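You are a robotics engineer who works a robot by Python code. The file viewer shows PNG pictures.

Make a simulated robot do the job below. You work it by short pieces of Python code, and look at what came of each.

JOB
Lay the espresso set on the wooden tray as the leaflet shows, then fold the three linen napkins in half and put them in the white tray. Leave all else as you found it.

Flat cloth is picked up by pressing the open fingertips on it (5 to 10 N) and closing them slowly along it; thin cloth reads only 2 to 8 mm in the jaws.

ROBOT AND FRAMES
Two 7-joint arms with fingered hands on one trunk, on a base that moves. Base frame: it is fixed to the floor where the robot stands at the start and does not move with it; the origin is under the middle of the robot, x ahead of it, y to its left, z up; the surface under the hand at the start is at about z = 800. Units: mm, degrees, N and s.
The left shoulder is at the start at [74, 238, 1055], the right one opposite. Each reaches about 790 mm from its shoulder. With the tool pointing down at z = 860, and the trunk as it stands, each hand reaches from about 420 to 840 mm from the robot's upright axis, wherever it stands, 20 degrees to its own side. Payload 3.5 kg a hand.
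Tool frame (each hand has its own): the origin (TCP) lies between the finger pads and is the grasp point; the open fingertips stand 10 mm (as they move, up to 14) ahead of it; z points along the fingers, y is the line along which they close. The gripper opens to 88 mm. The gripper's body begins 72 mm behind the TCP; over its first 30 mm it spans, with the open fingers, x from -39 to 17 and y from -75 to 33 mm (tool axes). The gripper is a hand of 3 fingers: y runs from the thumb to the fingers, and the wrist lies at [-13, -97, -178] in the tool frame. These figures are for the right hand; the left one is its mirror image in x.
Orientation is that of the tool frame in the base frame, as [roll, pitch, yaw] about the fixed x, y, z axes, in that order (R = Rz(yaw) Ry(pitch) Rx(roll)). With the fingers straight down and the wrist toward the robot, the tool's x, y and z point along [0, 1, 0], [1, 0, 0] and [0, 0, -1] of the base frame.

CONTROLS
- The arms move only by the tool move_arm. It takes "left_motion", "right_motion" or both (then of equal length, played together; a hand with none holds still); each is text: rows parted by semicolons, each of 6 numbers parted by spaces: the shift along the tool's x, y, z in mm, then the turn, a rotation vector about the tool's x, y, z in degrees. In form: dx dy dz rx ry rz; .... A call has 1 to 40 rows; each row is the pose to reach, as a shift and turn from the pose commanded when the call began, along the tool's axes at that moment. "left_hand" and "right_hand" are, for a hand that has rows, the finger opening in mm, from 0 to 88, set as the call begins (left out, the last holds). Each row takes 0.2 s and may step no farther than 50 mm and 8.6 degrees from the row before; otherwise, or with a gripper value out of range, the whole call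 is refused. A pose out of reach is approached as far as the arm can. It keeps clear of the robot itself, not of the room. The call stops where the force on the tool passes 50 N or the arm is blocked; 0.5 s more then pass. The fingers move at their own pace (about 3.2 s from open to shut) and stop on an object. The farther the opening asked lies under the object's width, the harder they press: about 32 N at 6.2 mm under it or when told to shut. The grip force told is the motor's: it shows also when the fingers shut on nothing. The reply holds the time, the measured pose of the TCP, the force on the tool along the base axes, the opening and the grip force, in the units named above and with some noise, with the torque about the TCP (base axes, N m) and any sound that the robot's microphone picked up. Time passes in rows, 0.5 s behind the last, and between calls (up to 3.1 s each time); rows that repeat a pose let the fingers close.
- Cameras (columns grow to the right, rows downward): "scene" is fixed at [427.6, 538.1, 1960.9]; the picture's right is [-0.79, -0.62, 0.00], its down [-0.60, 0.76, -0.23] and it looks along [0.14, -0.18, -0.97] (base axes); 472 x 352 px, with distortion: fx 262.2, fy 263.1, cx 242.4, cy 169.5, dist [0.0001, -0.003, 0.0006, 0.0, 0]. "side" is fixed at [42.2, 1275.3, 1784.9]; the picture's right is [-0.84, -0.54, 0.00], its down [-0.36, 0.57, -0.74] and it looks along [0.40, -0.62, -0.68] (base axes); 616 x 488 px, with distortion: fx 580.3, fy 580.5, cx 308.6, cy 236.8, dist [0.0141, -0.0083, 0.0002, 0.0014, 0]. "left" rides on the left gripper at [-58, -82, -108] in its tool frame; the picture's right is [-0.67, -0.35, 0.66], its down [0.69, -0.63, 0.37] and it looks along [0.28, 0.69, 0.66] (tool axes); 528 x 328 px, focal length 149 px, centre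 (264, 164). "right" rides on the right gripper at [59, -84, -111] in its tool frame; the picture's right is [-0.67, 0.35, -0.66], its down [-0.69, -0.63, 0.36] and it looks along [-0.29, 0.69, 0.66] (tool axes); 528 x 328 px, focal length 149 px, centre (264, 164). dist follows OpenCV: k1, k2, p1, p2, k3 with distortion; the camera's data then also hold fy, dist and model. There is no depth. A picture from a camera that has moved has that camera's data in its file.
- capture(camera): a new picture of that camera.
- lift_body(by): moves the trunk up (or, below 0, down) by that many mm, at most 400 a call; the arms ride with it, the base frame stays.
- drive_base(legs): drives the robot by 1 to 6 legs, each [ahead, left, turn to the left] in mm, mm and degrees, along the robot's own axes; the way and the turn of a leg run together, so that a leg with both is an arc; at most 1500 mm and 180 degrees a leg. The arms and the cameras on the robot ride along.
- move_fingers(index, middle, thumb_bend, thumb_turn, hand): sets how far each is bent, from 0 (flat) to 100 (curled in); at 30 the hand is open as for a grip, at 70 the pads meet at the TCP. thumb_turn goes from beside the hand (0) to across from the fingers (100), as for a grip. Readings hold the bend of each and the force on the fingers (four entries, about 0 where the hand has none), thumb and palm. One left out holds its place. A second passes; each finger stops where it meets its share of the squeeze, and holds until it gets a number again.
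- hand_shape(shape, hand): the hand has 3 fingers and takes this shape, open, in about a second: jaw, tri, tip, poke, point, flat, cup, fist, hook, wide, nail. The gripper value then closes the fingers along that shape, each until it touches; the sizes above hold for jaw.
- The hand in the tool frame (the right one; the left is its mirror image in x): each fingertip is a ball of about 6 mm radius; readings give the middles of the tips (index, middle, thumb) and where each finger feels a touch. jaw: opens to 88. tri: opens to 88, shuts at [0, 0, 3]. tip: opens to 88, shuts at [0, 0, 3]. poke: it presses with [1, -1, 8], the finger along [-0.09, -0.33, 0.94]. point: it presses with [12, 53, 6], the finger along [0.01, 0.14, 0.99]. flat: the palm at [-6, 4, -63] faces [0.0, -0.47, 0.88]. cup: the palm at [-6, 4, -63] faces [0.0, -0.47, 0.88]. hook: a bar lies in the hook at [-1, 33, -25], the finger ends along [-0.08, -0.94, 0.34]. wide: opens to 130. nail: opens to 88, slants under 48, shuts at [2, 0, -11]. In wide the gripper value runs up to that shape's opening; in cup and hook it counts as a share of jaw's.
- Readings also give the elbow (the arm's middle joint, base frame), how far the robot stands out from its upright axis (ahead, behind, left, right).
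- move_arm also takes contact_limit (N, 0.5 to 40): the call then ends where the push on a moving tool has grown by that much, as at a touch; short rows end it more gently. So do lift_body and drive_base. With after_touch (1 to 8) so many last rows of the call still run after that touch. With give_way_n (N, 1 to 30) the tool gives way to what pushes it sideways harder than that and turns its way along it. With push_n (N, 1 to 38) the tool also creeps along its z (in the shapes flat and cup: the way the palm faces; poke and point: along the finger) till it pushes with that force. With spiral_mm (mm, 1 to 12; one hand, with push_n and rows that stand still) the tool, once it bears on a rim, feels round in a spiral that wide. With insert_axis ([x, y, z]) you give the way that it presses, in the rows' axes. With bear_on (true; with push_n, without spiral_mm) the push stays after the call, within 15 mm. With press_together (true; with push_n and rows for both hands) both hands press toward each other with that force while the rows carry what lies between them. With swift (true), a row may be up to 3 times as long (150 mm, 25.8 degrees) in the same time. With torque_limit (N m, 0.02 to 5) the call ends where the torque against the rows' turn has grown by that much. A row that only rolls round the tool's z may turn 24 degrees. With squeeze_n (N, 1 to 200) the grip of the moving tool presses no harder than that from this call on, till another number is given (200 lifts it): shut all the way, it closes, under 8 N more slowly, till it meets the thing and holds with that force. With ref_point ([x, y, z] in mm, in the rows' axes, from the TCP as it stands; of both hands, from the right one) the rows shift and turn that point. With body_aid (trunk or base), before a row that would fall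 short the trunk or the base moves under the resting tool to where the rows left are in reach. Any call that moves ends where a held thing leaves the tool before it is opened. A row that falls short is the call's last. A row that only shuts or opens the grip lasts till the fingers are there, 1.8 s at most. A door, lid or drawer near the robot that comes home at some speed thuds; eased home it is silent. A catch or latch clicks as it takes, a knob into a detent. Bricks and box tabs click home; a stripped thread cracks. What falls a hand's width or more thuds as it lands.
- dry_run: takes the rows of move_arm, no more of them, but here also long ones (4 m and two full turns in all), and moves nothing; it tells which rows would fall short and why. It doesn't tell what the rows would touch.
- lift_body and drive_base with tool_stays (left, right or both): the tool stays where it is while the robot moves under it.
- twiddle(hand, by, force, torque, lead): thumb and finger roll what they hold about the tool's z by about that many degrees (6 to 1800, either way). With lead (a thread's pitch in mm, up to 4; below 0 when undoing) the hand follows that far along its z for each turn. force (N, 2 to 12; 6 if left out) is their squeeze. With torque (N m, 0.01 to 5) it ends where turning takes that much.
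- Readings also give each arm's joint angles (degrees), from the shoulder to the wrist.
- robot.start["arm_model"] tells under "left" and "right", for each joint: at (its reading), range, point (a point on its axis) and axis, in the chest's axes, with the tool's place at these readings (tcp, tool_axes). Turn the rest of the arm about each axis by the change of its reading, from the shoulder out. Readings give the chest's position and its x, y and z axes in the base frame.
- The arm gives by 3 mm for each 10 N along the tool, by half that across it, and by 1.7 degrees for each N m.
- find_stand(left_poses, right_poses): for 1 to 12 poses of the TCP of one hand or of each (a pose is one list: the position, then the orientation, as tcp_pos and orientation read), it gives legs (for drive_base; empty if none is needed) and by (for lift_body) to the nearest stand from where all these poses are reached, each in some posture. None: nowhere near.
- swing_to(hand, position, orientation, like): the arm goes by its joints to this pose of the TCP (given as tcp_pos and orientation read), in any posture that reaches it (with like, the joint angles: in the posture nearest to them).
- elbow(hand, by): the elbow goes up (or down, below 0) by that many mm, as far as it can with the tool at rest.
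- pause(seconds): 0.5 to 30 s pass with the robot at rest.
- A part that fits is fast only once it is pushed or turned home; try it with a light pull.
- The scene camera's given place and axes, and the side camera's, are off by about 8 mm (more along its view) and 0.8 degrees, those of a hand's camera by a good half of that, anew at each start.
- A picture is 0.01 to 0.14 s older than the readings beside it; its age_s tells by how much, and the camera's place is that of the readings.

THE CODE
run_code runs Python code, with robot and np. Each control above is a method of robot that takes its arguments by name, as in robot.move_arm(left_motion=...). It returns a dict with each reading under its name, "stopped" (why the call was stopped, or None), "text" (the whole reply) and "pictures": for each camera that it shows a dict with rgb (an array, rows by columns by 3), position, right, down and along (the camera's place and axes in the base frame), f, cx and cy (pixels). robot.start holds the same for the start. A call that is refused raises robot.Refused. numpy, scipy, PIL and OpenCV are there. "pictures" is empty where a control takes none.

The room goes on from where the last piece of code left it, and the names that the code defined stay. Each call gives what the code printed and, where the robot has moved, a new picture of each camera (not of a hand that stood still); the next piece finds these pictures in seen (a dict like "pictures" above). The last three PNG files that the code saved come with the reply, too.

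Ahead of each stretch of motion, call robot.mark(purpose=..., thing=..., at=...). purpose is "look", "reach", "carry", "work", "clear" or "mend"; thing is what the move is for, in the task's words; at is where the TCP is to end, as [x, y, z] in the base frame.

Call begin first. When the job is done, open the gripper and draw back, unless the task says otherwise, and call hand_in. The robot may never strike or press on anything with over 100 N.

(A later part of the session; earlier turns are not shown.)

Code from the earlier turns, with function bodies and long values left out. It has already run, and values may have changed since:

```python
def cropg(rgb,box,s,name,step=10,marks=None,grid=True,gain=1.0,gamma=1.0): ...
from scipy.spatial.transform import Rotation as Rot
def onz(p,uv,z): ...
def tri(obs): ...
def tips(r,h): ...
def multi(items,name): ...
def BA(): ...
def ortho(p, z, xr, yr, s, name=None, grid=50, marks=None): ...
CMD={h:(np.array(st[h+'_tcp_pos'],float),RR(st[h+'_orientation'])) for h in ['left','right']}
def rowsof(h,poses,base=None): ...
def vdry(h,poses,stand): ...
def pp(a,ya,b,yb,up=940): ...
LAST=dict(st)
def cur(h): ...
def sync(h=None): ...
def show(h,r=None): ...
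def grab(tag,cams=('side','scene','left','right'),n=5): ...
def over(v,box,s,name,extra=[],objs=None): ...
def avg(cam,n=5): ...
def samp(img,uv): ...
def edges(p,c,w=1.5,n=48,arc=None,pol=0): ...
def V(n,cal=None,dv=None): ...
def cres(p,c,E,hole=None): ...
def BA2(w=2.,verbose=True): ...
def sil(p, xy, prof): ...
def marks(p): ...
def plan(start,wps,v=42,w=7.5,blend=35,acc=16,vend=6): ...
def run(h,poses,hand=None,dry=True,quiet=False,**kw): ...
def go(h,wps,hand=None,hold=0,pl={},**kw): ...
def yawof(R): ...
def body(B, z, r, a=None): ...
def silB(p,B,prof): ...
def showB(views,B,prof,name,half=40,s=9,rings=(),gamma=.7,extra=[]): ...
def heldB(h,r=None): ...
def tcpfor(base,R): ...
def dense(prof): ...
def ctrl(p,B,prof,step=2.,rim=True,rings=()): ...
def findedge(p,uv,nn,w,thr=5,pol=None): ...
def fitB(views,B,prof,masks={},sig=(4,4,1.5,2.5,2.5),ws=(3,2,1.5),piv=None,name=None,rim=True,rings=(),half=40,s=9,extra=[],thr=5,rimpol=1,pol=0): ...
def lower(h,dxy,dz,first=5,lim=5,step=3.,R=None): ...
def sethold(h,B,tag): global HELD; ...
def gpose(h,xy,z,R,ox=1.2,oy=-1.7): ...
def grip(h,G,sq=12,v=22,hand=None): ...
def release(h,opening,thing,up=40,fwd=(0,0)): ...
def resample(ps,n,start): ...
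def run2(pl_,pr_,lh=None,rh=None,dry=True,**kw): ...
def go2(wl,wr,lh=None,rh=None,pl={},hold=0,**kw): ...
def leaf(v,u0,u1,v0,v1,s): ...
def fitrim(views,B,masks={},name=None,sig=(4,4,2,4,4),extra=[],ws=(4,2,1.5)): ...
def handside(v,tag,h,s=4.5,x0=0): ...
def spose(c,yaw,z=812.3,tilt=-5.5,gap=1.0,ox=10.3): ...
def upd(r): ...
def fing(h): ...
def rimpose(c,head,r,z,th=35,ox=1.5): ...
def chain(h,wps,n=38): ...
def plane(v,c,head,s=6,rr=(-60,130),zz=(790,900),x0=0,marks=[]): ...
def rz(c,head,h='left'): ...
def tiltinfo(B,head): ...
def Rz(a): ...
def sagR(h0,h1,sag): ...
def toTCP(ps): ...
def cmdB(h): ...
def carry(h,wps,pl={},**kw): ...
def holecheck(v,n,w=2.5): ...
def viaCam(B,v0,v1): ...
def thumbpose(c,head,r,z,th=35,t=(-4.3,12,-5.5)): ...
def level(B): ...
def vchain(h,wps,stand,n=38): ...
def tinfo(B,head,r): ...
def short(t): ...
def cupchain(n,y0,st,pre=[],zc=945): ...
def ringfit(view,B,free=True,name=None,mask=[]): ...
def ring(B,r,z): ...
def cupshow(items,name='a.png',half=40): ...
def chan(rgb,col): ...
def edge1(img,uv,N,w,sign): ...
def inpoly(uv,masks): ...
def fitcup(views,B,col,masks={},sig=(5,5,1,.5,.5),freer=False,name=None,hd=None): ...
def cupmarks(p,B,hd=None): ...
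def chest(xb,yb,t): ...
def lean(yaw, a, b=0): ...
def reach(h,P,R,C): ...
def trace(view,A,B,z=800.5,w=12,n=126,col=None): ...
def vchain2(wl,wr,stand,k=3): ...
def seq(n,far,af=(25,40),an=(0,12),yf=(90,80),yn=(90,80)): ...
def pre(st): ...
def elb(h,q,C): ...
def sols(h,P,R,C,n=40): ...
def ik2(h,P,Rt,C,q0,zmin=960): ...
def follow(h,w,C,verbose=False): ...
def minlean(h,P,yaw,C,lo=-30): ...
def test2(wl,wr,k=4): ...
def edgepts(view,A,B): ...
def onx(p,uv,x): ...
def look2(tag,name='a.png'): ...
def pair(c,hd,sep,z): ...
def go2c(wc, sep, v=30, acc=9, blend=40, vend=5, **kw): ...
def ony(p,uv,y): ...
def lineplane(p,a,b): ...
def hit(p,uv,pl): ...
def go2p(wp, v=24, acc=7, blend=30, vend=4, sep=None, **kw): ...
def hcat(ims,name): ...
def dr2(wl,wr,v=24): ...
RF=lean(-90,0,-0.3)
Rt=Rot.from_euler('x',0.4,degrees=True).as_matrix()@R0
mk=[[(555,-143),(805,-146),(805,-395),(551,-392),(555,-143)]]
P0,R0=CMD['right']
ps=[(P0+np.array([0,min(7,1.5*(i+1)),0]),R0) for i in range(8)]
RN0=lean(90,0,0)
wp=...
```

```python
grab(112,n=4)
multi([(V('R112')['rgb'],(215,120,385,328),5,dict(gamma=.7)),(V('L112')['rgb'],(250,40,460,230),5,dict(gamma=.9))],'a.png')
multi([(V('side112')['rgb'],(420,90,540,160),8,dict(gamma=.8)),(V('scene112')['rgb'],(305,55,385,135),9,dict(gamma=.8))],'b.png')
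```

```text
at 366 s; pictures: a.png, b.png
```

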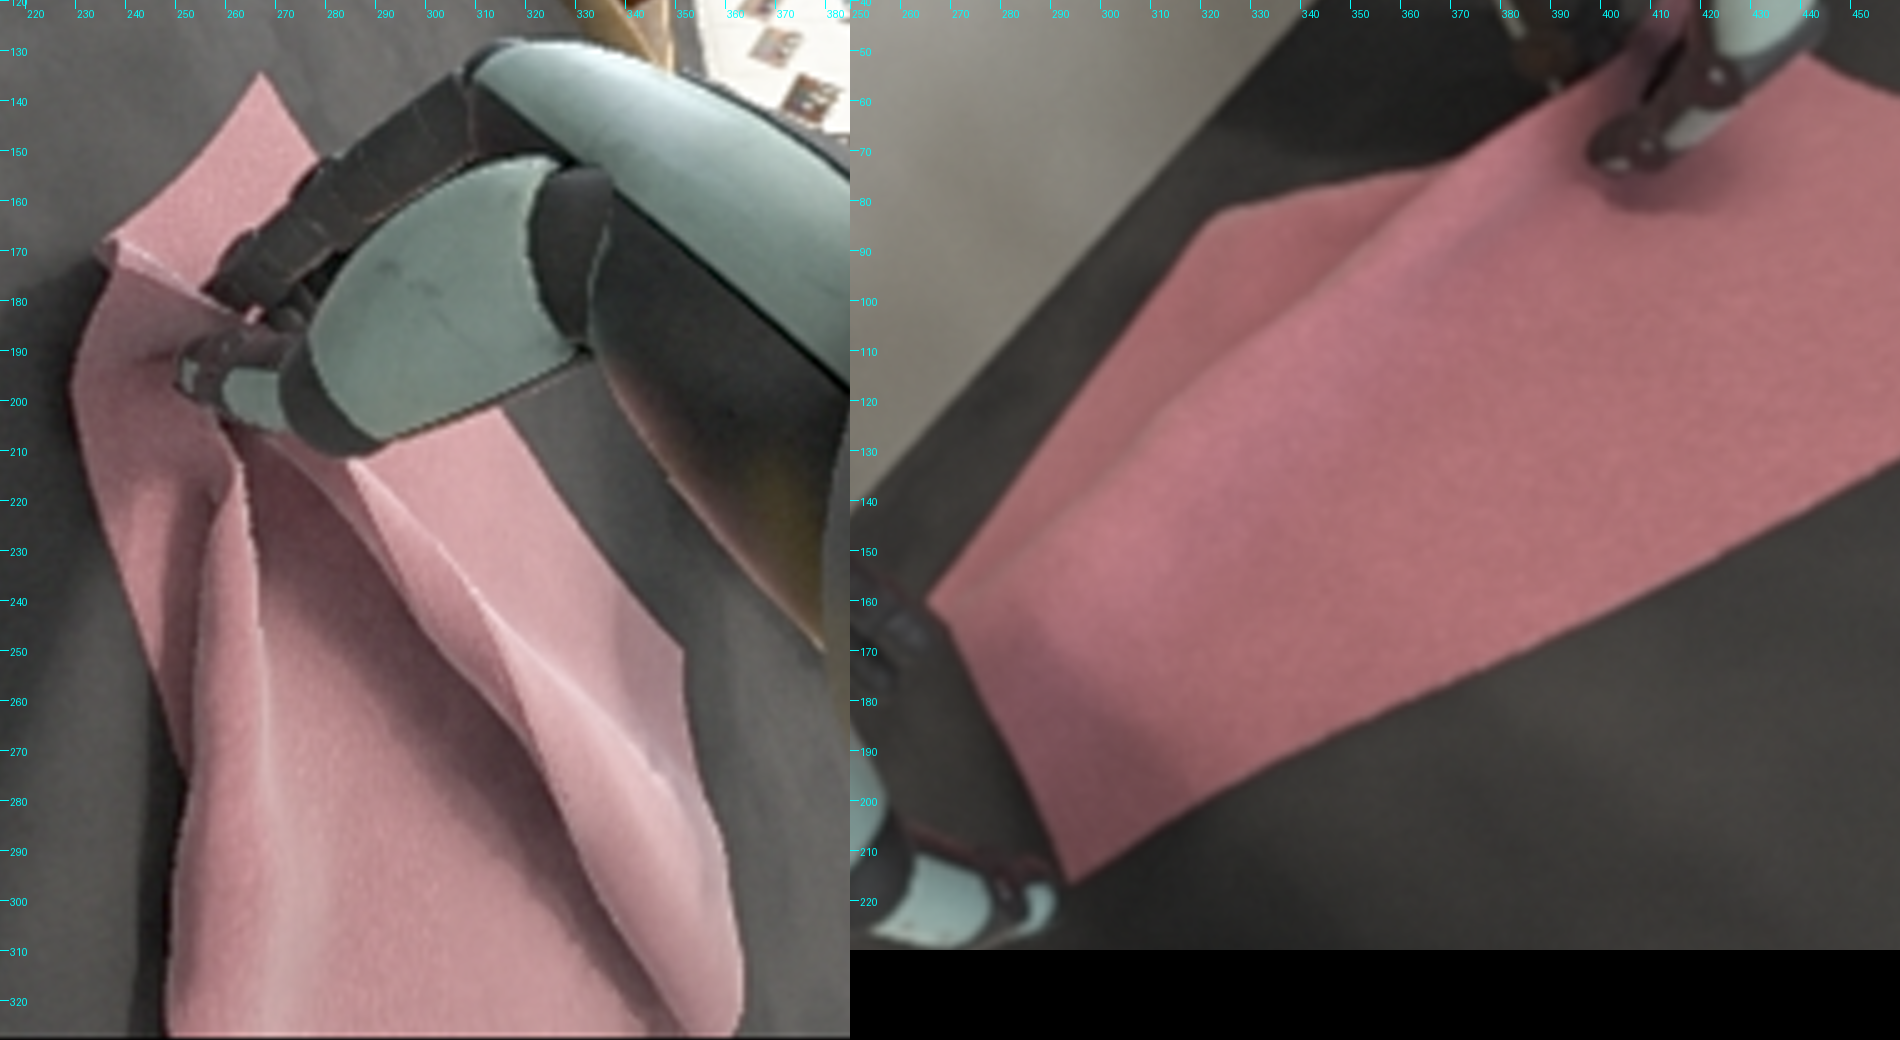

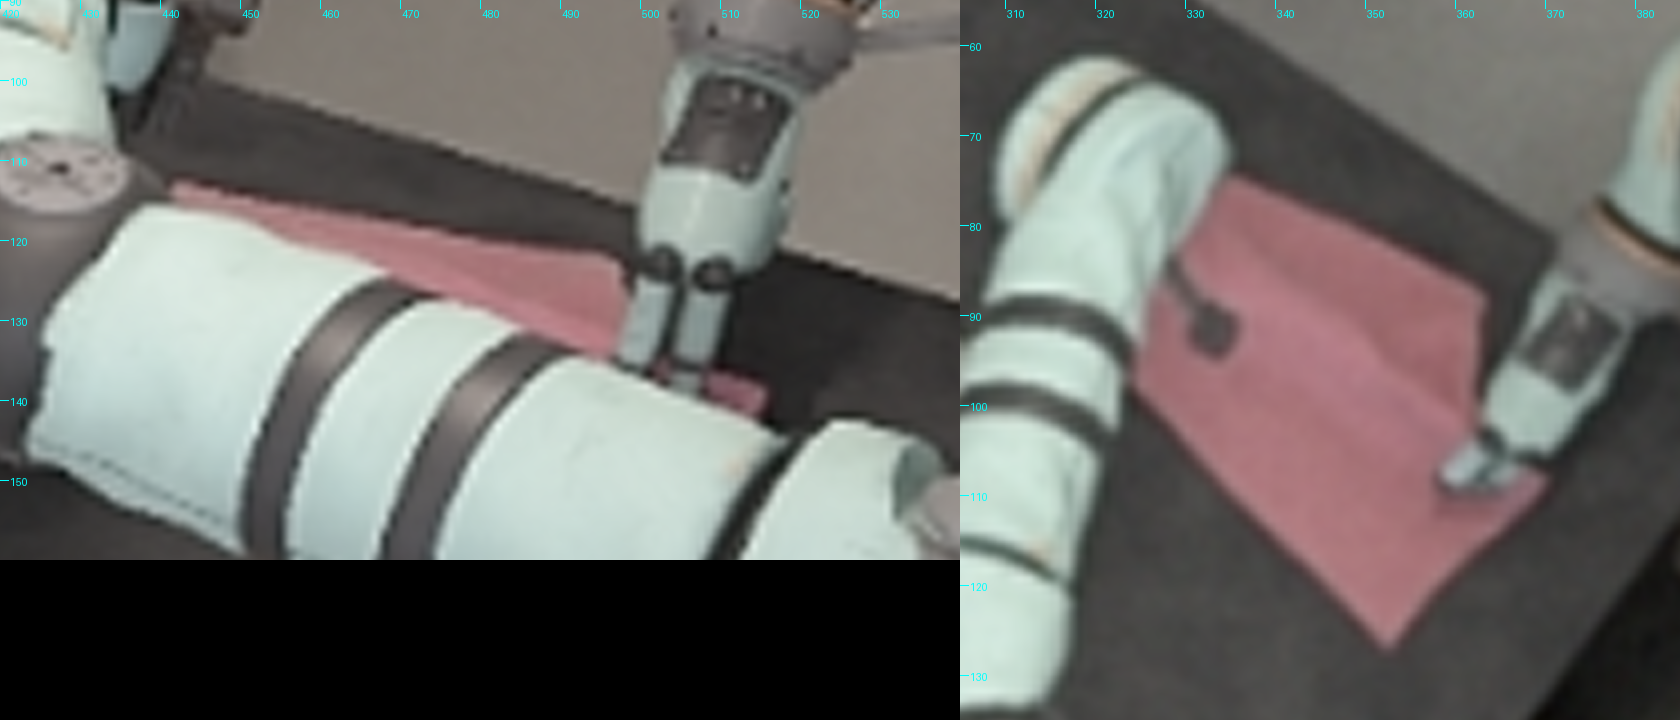

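```python
def thumbpose(Pt,yaw,tilt):
    R=Rz(yaw+90)@lean(-90,0,-tilt); return (np.array(Pt,float)-R@np.array([0.3,-50.1,1.2]),R)
C=np.array([338,-245.]); rad=201
arc=lambda a,z: [C[0]+rad*np.cos(np.radians(a)),C[1]+rad*np.sin(np.radians(a)),z]
robot.mark(purpose='mend',thing='smooth pink napkin',at=list(np.round(thumbpose(arc(7,811),-86,12)[0])))
r=go('left',[thumbpose(arc(9,845),-87,9),thumbpose(arc(7,812.5),-86,12)],hand=88,pl=dict(v=16,acc=6,blend=20,vend=4))
print(tips(LAST,'left'))
grab(113,cams=('left','right'),n=2)
hcat([ortho(V(n),801,(260,600),(-420,-60),2,marks=[[tips(LAST,'left')[2][:2]]]) for n in ('R113','L113')],'a.png')
```

```text
left t 368.0 pos [539.4, -268.3, 819.1] ori [168.3, 0.1, 3.8] F [-0.4, 1.2, 1.4] gap 82.3 gF 0.0 elbow [421.0, 126.0, 992.0] stop None
   ["left joints allow a turn about the tool's z of: [30.0, -10.0]"]
[[ 537.4 -315.7  826.1]
 [ 551.  -316.9  825.8]
 [ 536.4 -220.   807.9]]
at 368 s; pictures: scene, left, side, a.png
```

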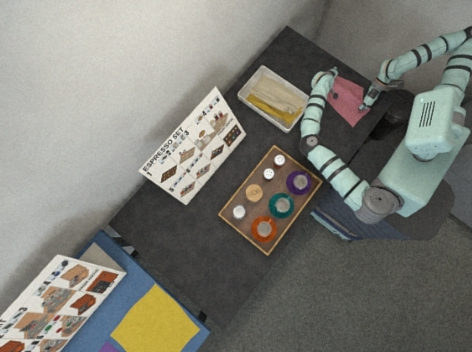

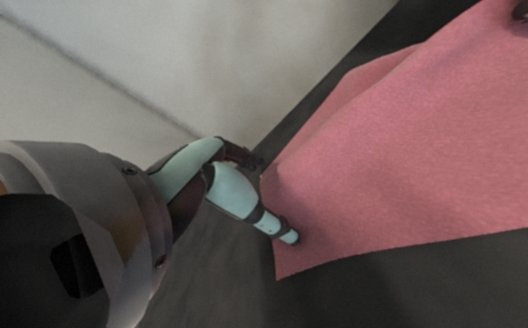

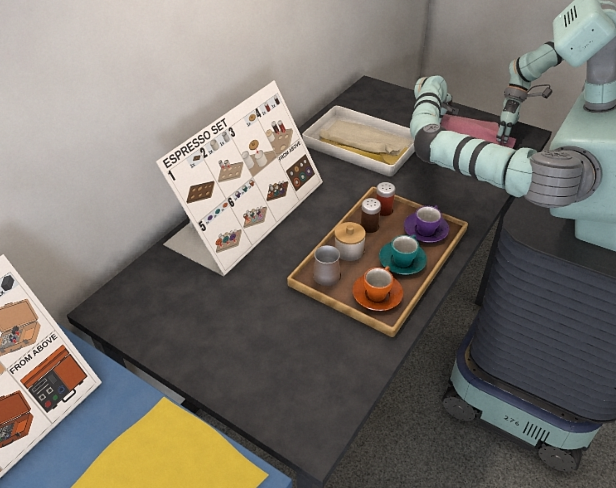

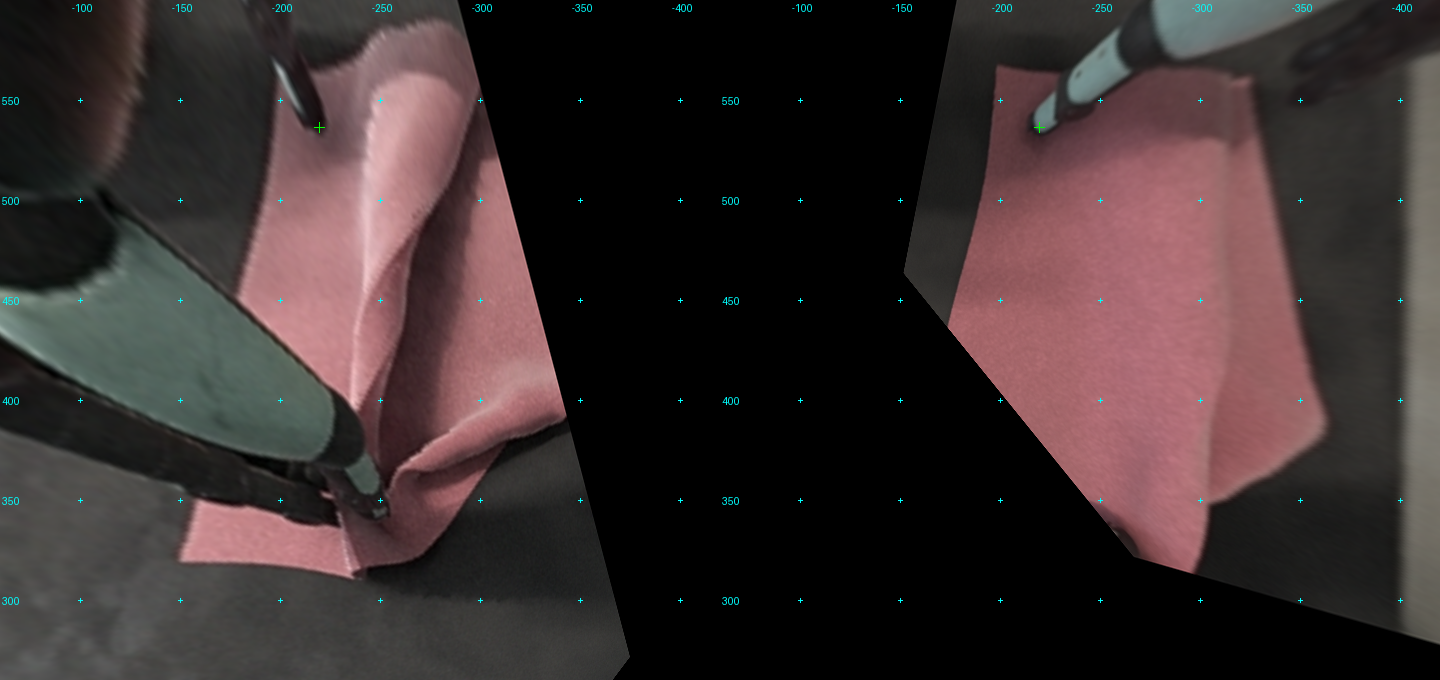

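```python
angs=[7,7,7,8,10,12.5,15,18,21,24,27,30,32.5,34.5,35.5]
ps=[thumbpose(arc(a,812.5),-86+ (a-7)/28.5*10,12) for a in angs]
robot.mark(purpose='mend',thing='smooth pink napkin',at=list(np.round(ps[-1][0])))
r=run('left',ps,push_n=4.5)
print(tips(LAST,'left'))
grab(114,n=2)
hcat([ortho(V(n),801,(260,600),(-420,-60),1.8,marks=[[tips(LAST,'left')[2][:2]]]) for n in ('R114','L114','scene114')],'a.png')
```

```text
left t 371.5 pos [513.3, -178.1, 816.7] ori [168.8, -0.1, 13.4] F [4.2, -7.1, 11.4] gap 82.6 gF 0.1 elbow [431.0, 232.0, 1005.0] stop None
   ['left_touch: [-, -, [1.5, -49.1, 6.9]]', "left joints allow a turn about the tool's z of: [100.0, -100.0]"]
[[ 519.3 -225.2  823.3]
 [ 532.8 -224.2  823. ]
 [ 504.9 -132.1  806.4]]
at 372 s; pictures: scene, left, side, a.png
```

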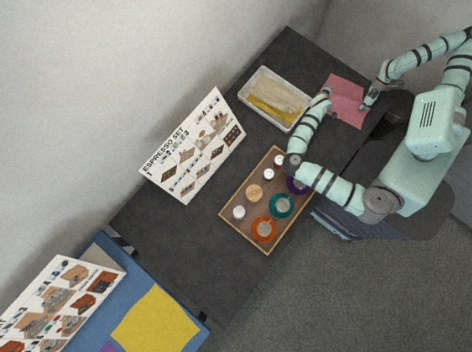

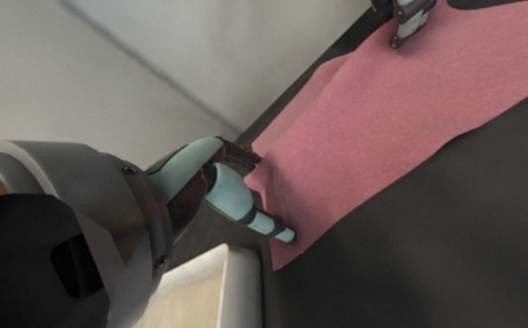

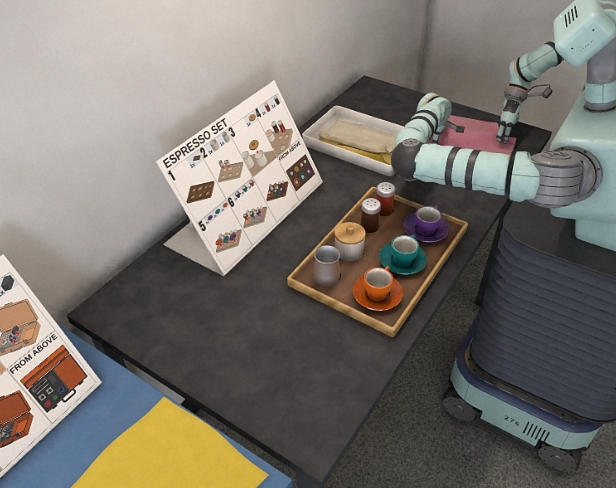

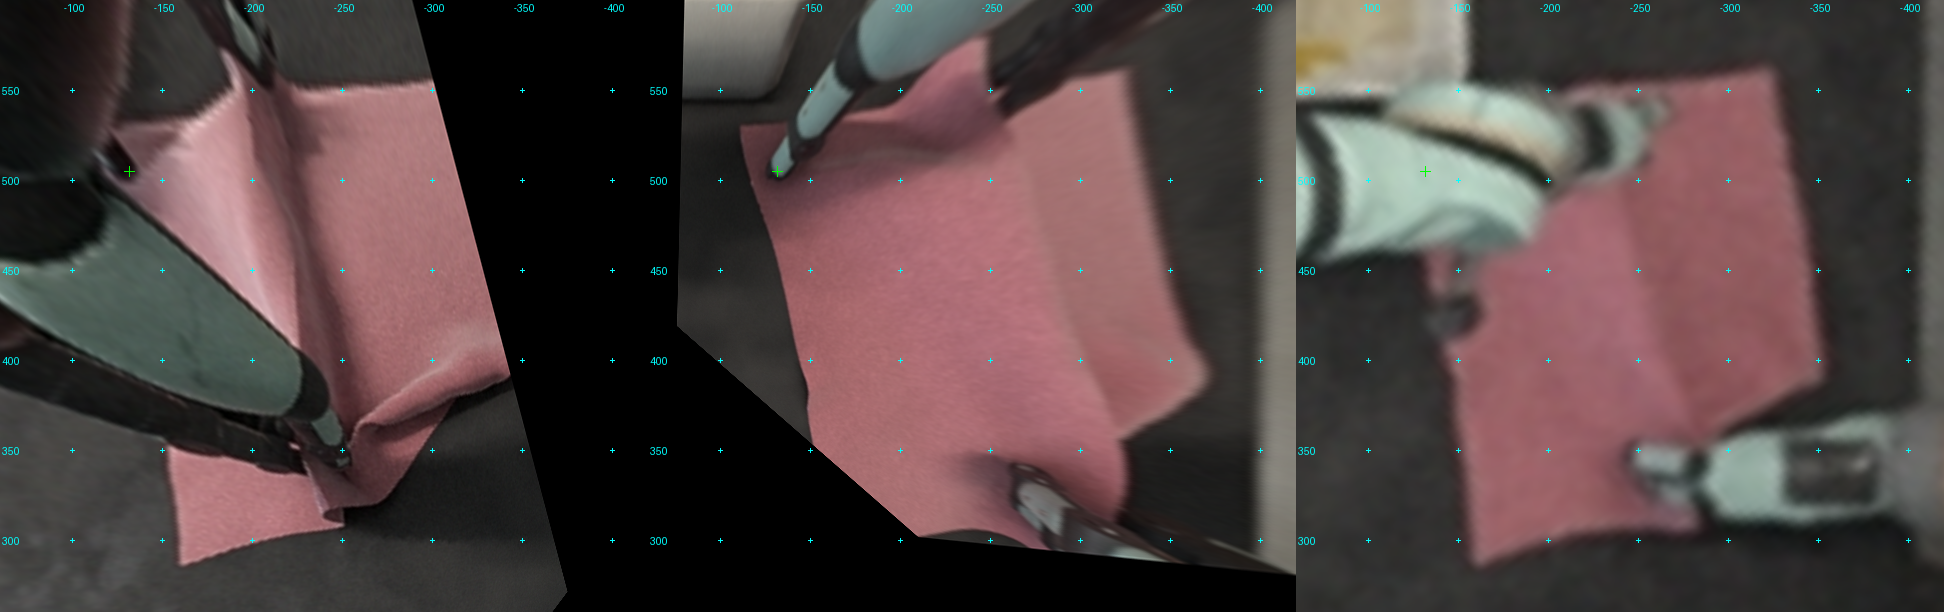

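```python
grab(115,cams=('left','right','scene'),n=4)
multi([(V('R115')['rgb'],(290,200,390,328),8,dict(gamma=.8)),(V('L115')['rgb'],(215,110,335,280),6,dict(gamma=.8))],'a.png')
```

```text
at 372 s; pictures: a.png
```

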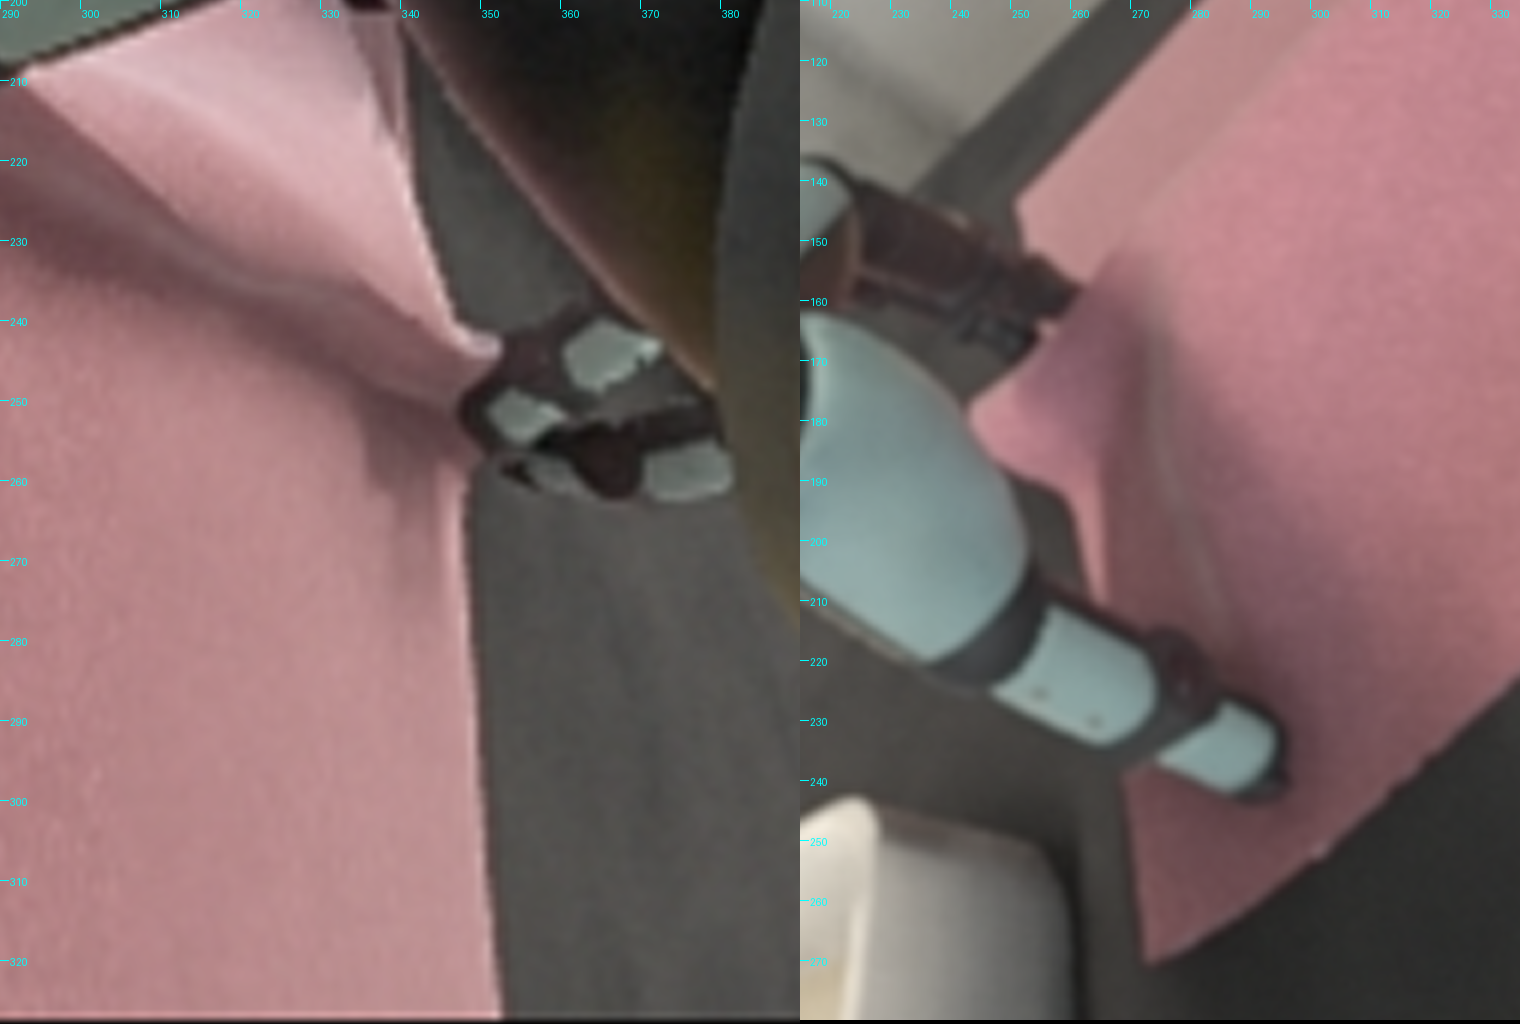

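```python
R_,L_,sc=V('R115'),V('L115'),V('scene115')
print('crest',tri([(R_,(352.5,243)),(L_,(243.3,179))]))
print('foot L',tri([(R_,(346,238)),(L_,(259,193))]))
print('far-left corner',onz(L_,(272.5,271),801),'far-right corner',onz(L_,(251,143.5),801))
print('left edge',[np.round(onz(L_,uv,801)[0][:2]) for uv in [(290,260),(310,243),(333,224)]])
print('right edge',[np.round(onz(L_,uv,801)[0][:2]) for uv in [(260,132),(270,121),(279,110)]])
print('far edge R',[np.round(onz(R_,uv,801)[0][:2]) for uv in [(348,262),(349,285),(351,310),(352.5,327)]])
print('right foot',[np.round(onz(R_,uv,801)[0][:2]) for uv in [(348,259),(330,247),(310,239),(292,232)]])
```

```text
crest (array([ 539.4, -203.8,  822.8]), [array([4.7, 1.6]), array([5.1, 1.4])])
foot L (array([ 538.8, -192.4,  805.7]), [array([-0.1, -0. ]), array([-0.1, -0. ])])
far-left corner [[ 530.6 -110.6  801. ]] far-right corner [[ 560.8 -324.2  801. ]]
left edge [array([ 511., -115.]), array([ 490., -121.]), array([ 467., -128.])]
right edge [array([ 535., -335.]), array([ 507., -341.]), array([ 483., -350.])]
far edge R [array([ 552., -225.]), array([ 551., -256.]), array([ 554., -284.]), array([ 555., -300.])]
right foot [array([ 552., -220.]), array([ 499., -228.]), array([ 450., -242.]), array([ 415., -253.])]
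at 372 s; pictures: none, as the robot has not moved
```

```python
P0,R0=CMD['left']
u=np.array([-0.5,0.866,0])
ps=[(P0+u*d+np.array([0,0,1.0]),R0) for d in (3,9,15,21,26,28)]
robot.mark(purpose='mend',thing='smooth pink napkin',at=list(np.round(ps[-1][0])))
r=run('left',ps,dry=False,push_n=4)
print(tips(LAST,'left'))
grab(116,cams=('left','right','scene'),n=3)
hcat([ortho(V(n),801,(260,600),(-420,-60),1.8,marks=[[tips(LAST,'left')[2][:2]]]) for n in ('R116','L116','scene116')],'a.png')
multi([(V('R116')['rgb'],(290,190,390,328),7,dict(gamma=.8)),(V('L116')['rgb'],(215,110,335,280),6,dict(gamma=.8))],'b.png')
```

```text
left t 373.2 pos [498.6, -152.6, 816.7] ori [168.7, -0.1, 13.5] F [3.0, -4.3, 7.8] gap 84.3 gF 0.0 elbow [427.0, 260.0, 1005.0] stop None
   ['left_touch: [-, -, [-0.1, -50.7, 7.3]]', "left joints allow a turn about the tool's z of: [250.0, -100.0]"]
[[ 504.6 -199.7  823.4]
 [ 518.2 -198.6  823.1]
 [ 488.4 -105.6  805.6]]
at 373 s; pictures: scene, left, side, a.png, b.png
```

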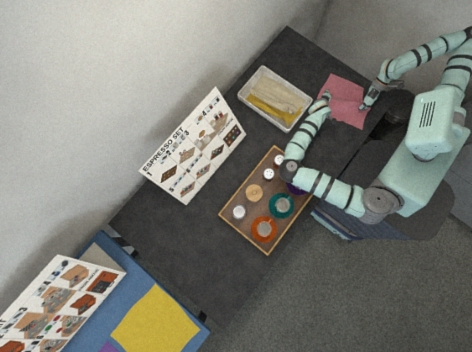

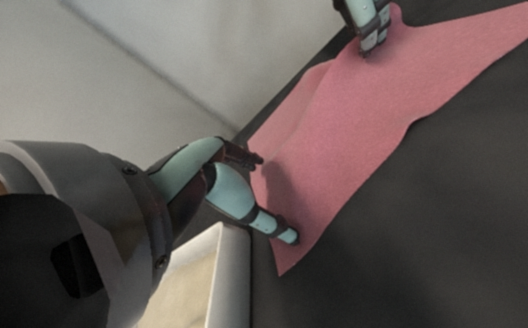

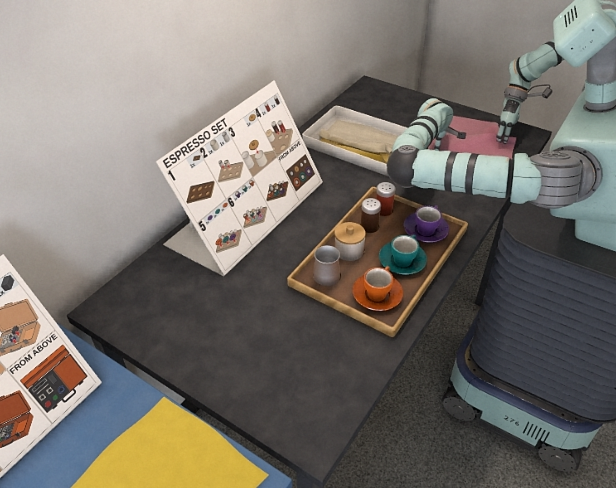

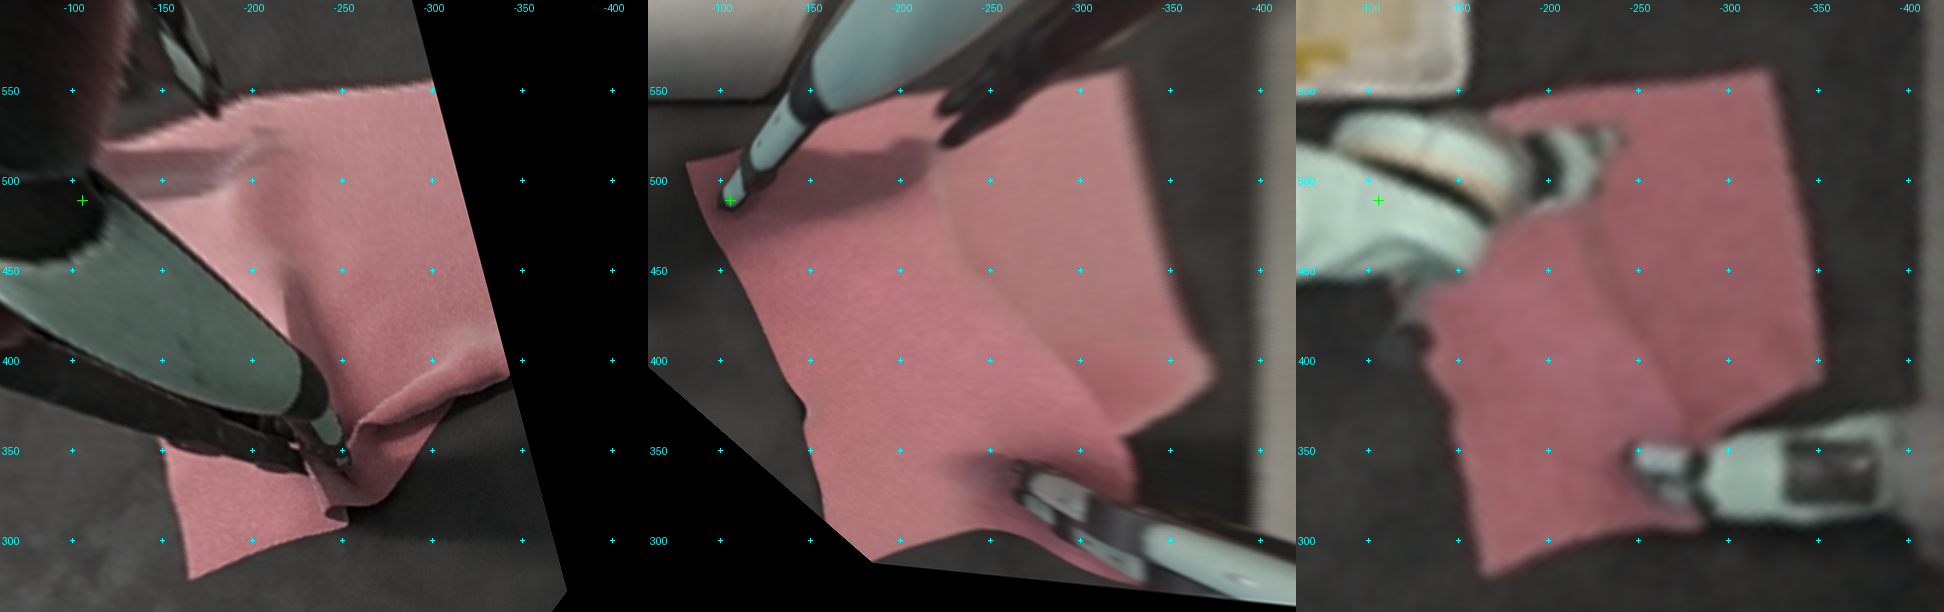

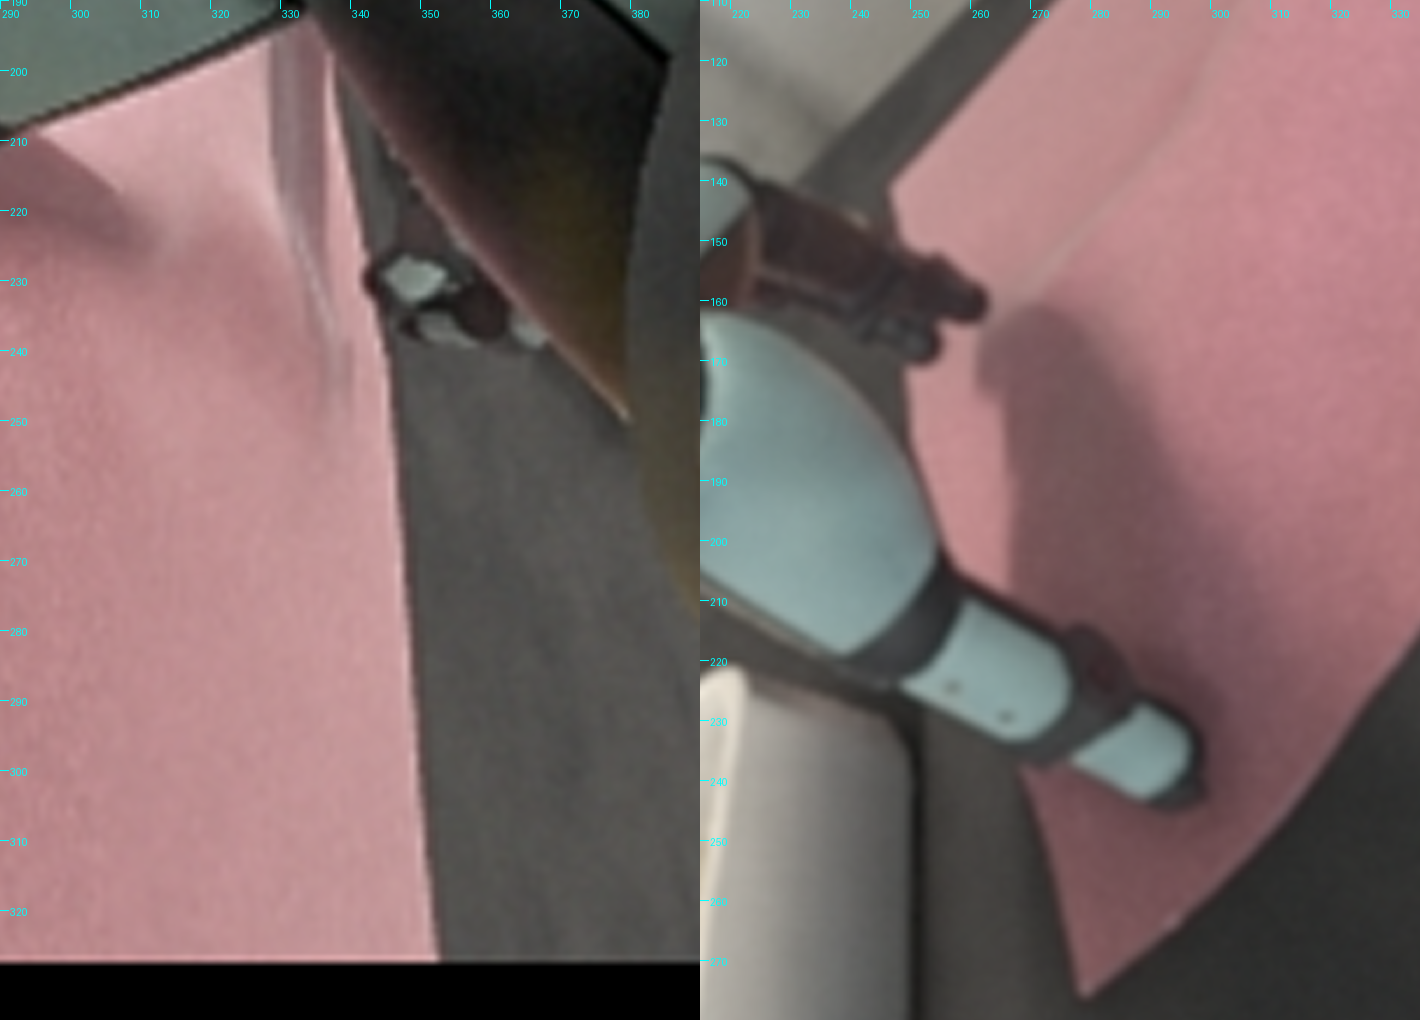

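```python
RFp=Rz(11.5)@lean(-90,0,-0.6)
robot.mark(purpose='reach',thing='pink napkin',at=[519,-209,810])
P0,R0=CMD['left']
r=go('left',[(P0+np.array([1,-2,14]),R0),((518,-204,828),RFp),((519,-208.5,817),RFp)],hand=50,pl=dict(v=14,acc=5,blend=12,vend=4))
print(tips(LAST,'left'))
grab(117,cams=('left','right'),n=3)
T=tips(LAST,'left')
hcat([ortho(V(n),801,(400,600),(-380,-60),2.8,marks=[[t[:2]] for t in T]) for n in ('R117','L117')],'a.png')
```

```text
left t 375.4 pos [519.0, -207.6, 814.0] ori [179.0, 0.3, 12.0] F [0.1, 1.9, -0.6] gap 50.0 gF 0.0 elbow [433.0, 170.0, 1025.0] stop None
   ["left joints allow a turn about the tool's z of: [60.0, -90.0]"]
[[ 520.3 -238.9  812.3]
 [ 534.  -236.3  811.4]
 [ 512.5 -176.6  810.2]]
at 375 s; pictures: scene, left, side, a.png
```

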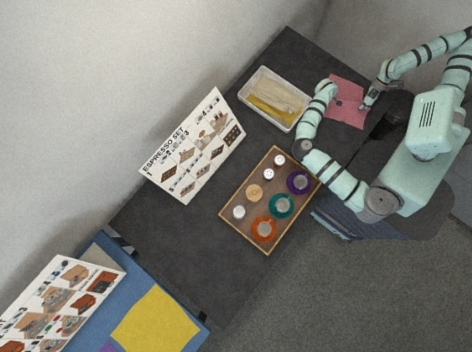

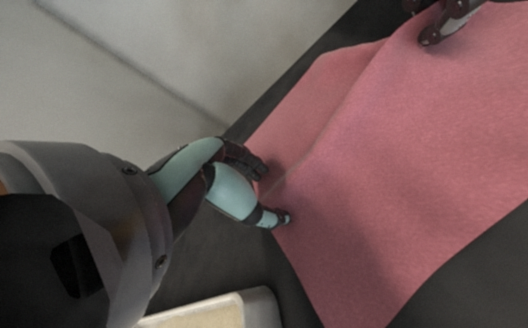

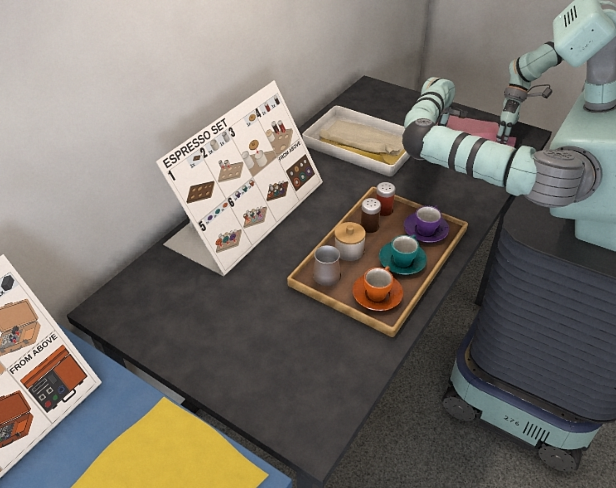

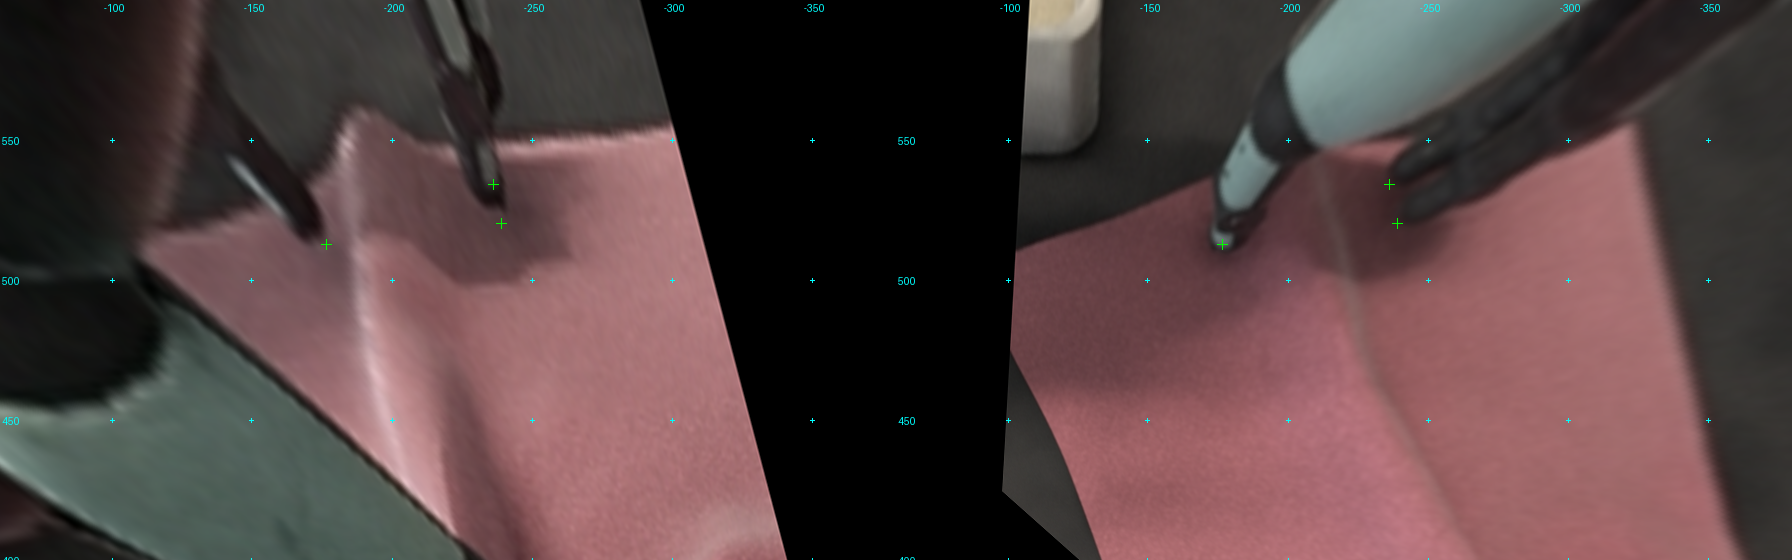

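```python
robot.mark(purpose='work',thing='pinch pink napkin',at=[518,-230,810])
RFq=Rz(11.5)@lean(-90,0,-0.3)
Pq=np.array([515,-212.5,815.])
ps=[(Pq+[0,0,1.5],RFq),(Pq,RFq)]+[(Pq-[0,0,0.5],RFq)]*4
r=run('left',ps,dry=False,push_n=7.5,squeeze_n=6)
print(tips(LAST,'left'))
P0,R0=CMD['left']; u=R0[:,1].copy(); u[2]=0
ps=[(P0+u*min(18.5,2.9*(i+1)),R0) for i in range(8)]
r=run('left',ps,hand=14,dry=False,push_n=6,squeeze_n=6)
T=tips(LAST,'left'); print(T); fing('left')
grab(118,cams=('left','right','scene'),n=2)
hcat([ortho(V(n),801,(400,600),(-380,-60),2,marks=[[t[:2]] for t in T]) for n in ('R118','L118','scene118')],'a.png')
multi([(V('R118')['rgb'],(290,190,390,328),7,dict(gamma=.8)),(V('L118')['rgb'],(215,110,335,280),6,dict(gamma=.8))],'b.png')
```

```text
left t 377.1 pos [515.3, -211.6, 810.3] ori [179.3, 0.1, 11.9] F [1.7, 2.1, 5.8] gap 49.6 gF 0.1 elbow [433.0, 165.0, 1024.0] stop None
   ['left_mean force: [1.94, 1.81, 8.15]', 'right_mean force: [-0.35, -0.68, -0.28]', "left joints allow a turn about the tool's z of: [60.0, -90.0]"]
[[ 516.6 -242.9  808.4]
 [ 530.2 -240.3  807.6]
 [ 509.7 -179.9  808. ]]
left t 378.8 pos [517.7, -222.6, 810.4] ori [179.9, 0.1, 11.9] F [-1.3, 2.0, 1.4] gap 25.8 gF 5.9 elbow [431.0, 152.0, 1023.0] stop stopped in row 6 (left hand): the held thing left the tool; the commanded pose is now the measured one
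   ["left joints allow a turn about the tool's z of: [50.0, -80.0]", 'stopped in row 6 (left hand): the held thing left the tool; the commanded pose is now the measured one']
[[ 515.4 -236.7  806.6]
 [ 530.1 -236.1  807.3]
 [ 513.1 -199.4  807.9]]
 tips [[-5.1, 13.3, 3.8], [9.3, 15.8, 3.1], [0.3, -23.7, 2.5]] bend [64.0, 62.0, 55.0, 100.0] f [0.0, 0.1, 0.0, 0.0, 0.1, 0.0] touch None
at 379 s; pictures: scene, left, side, a.png, b.png
```

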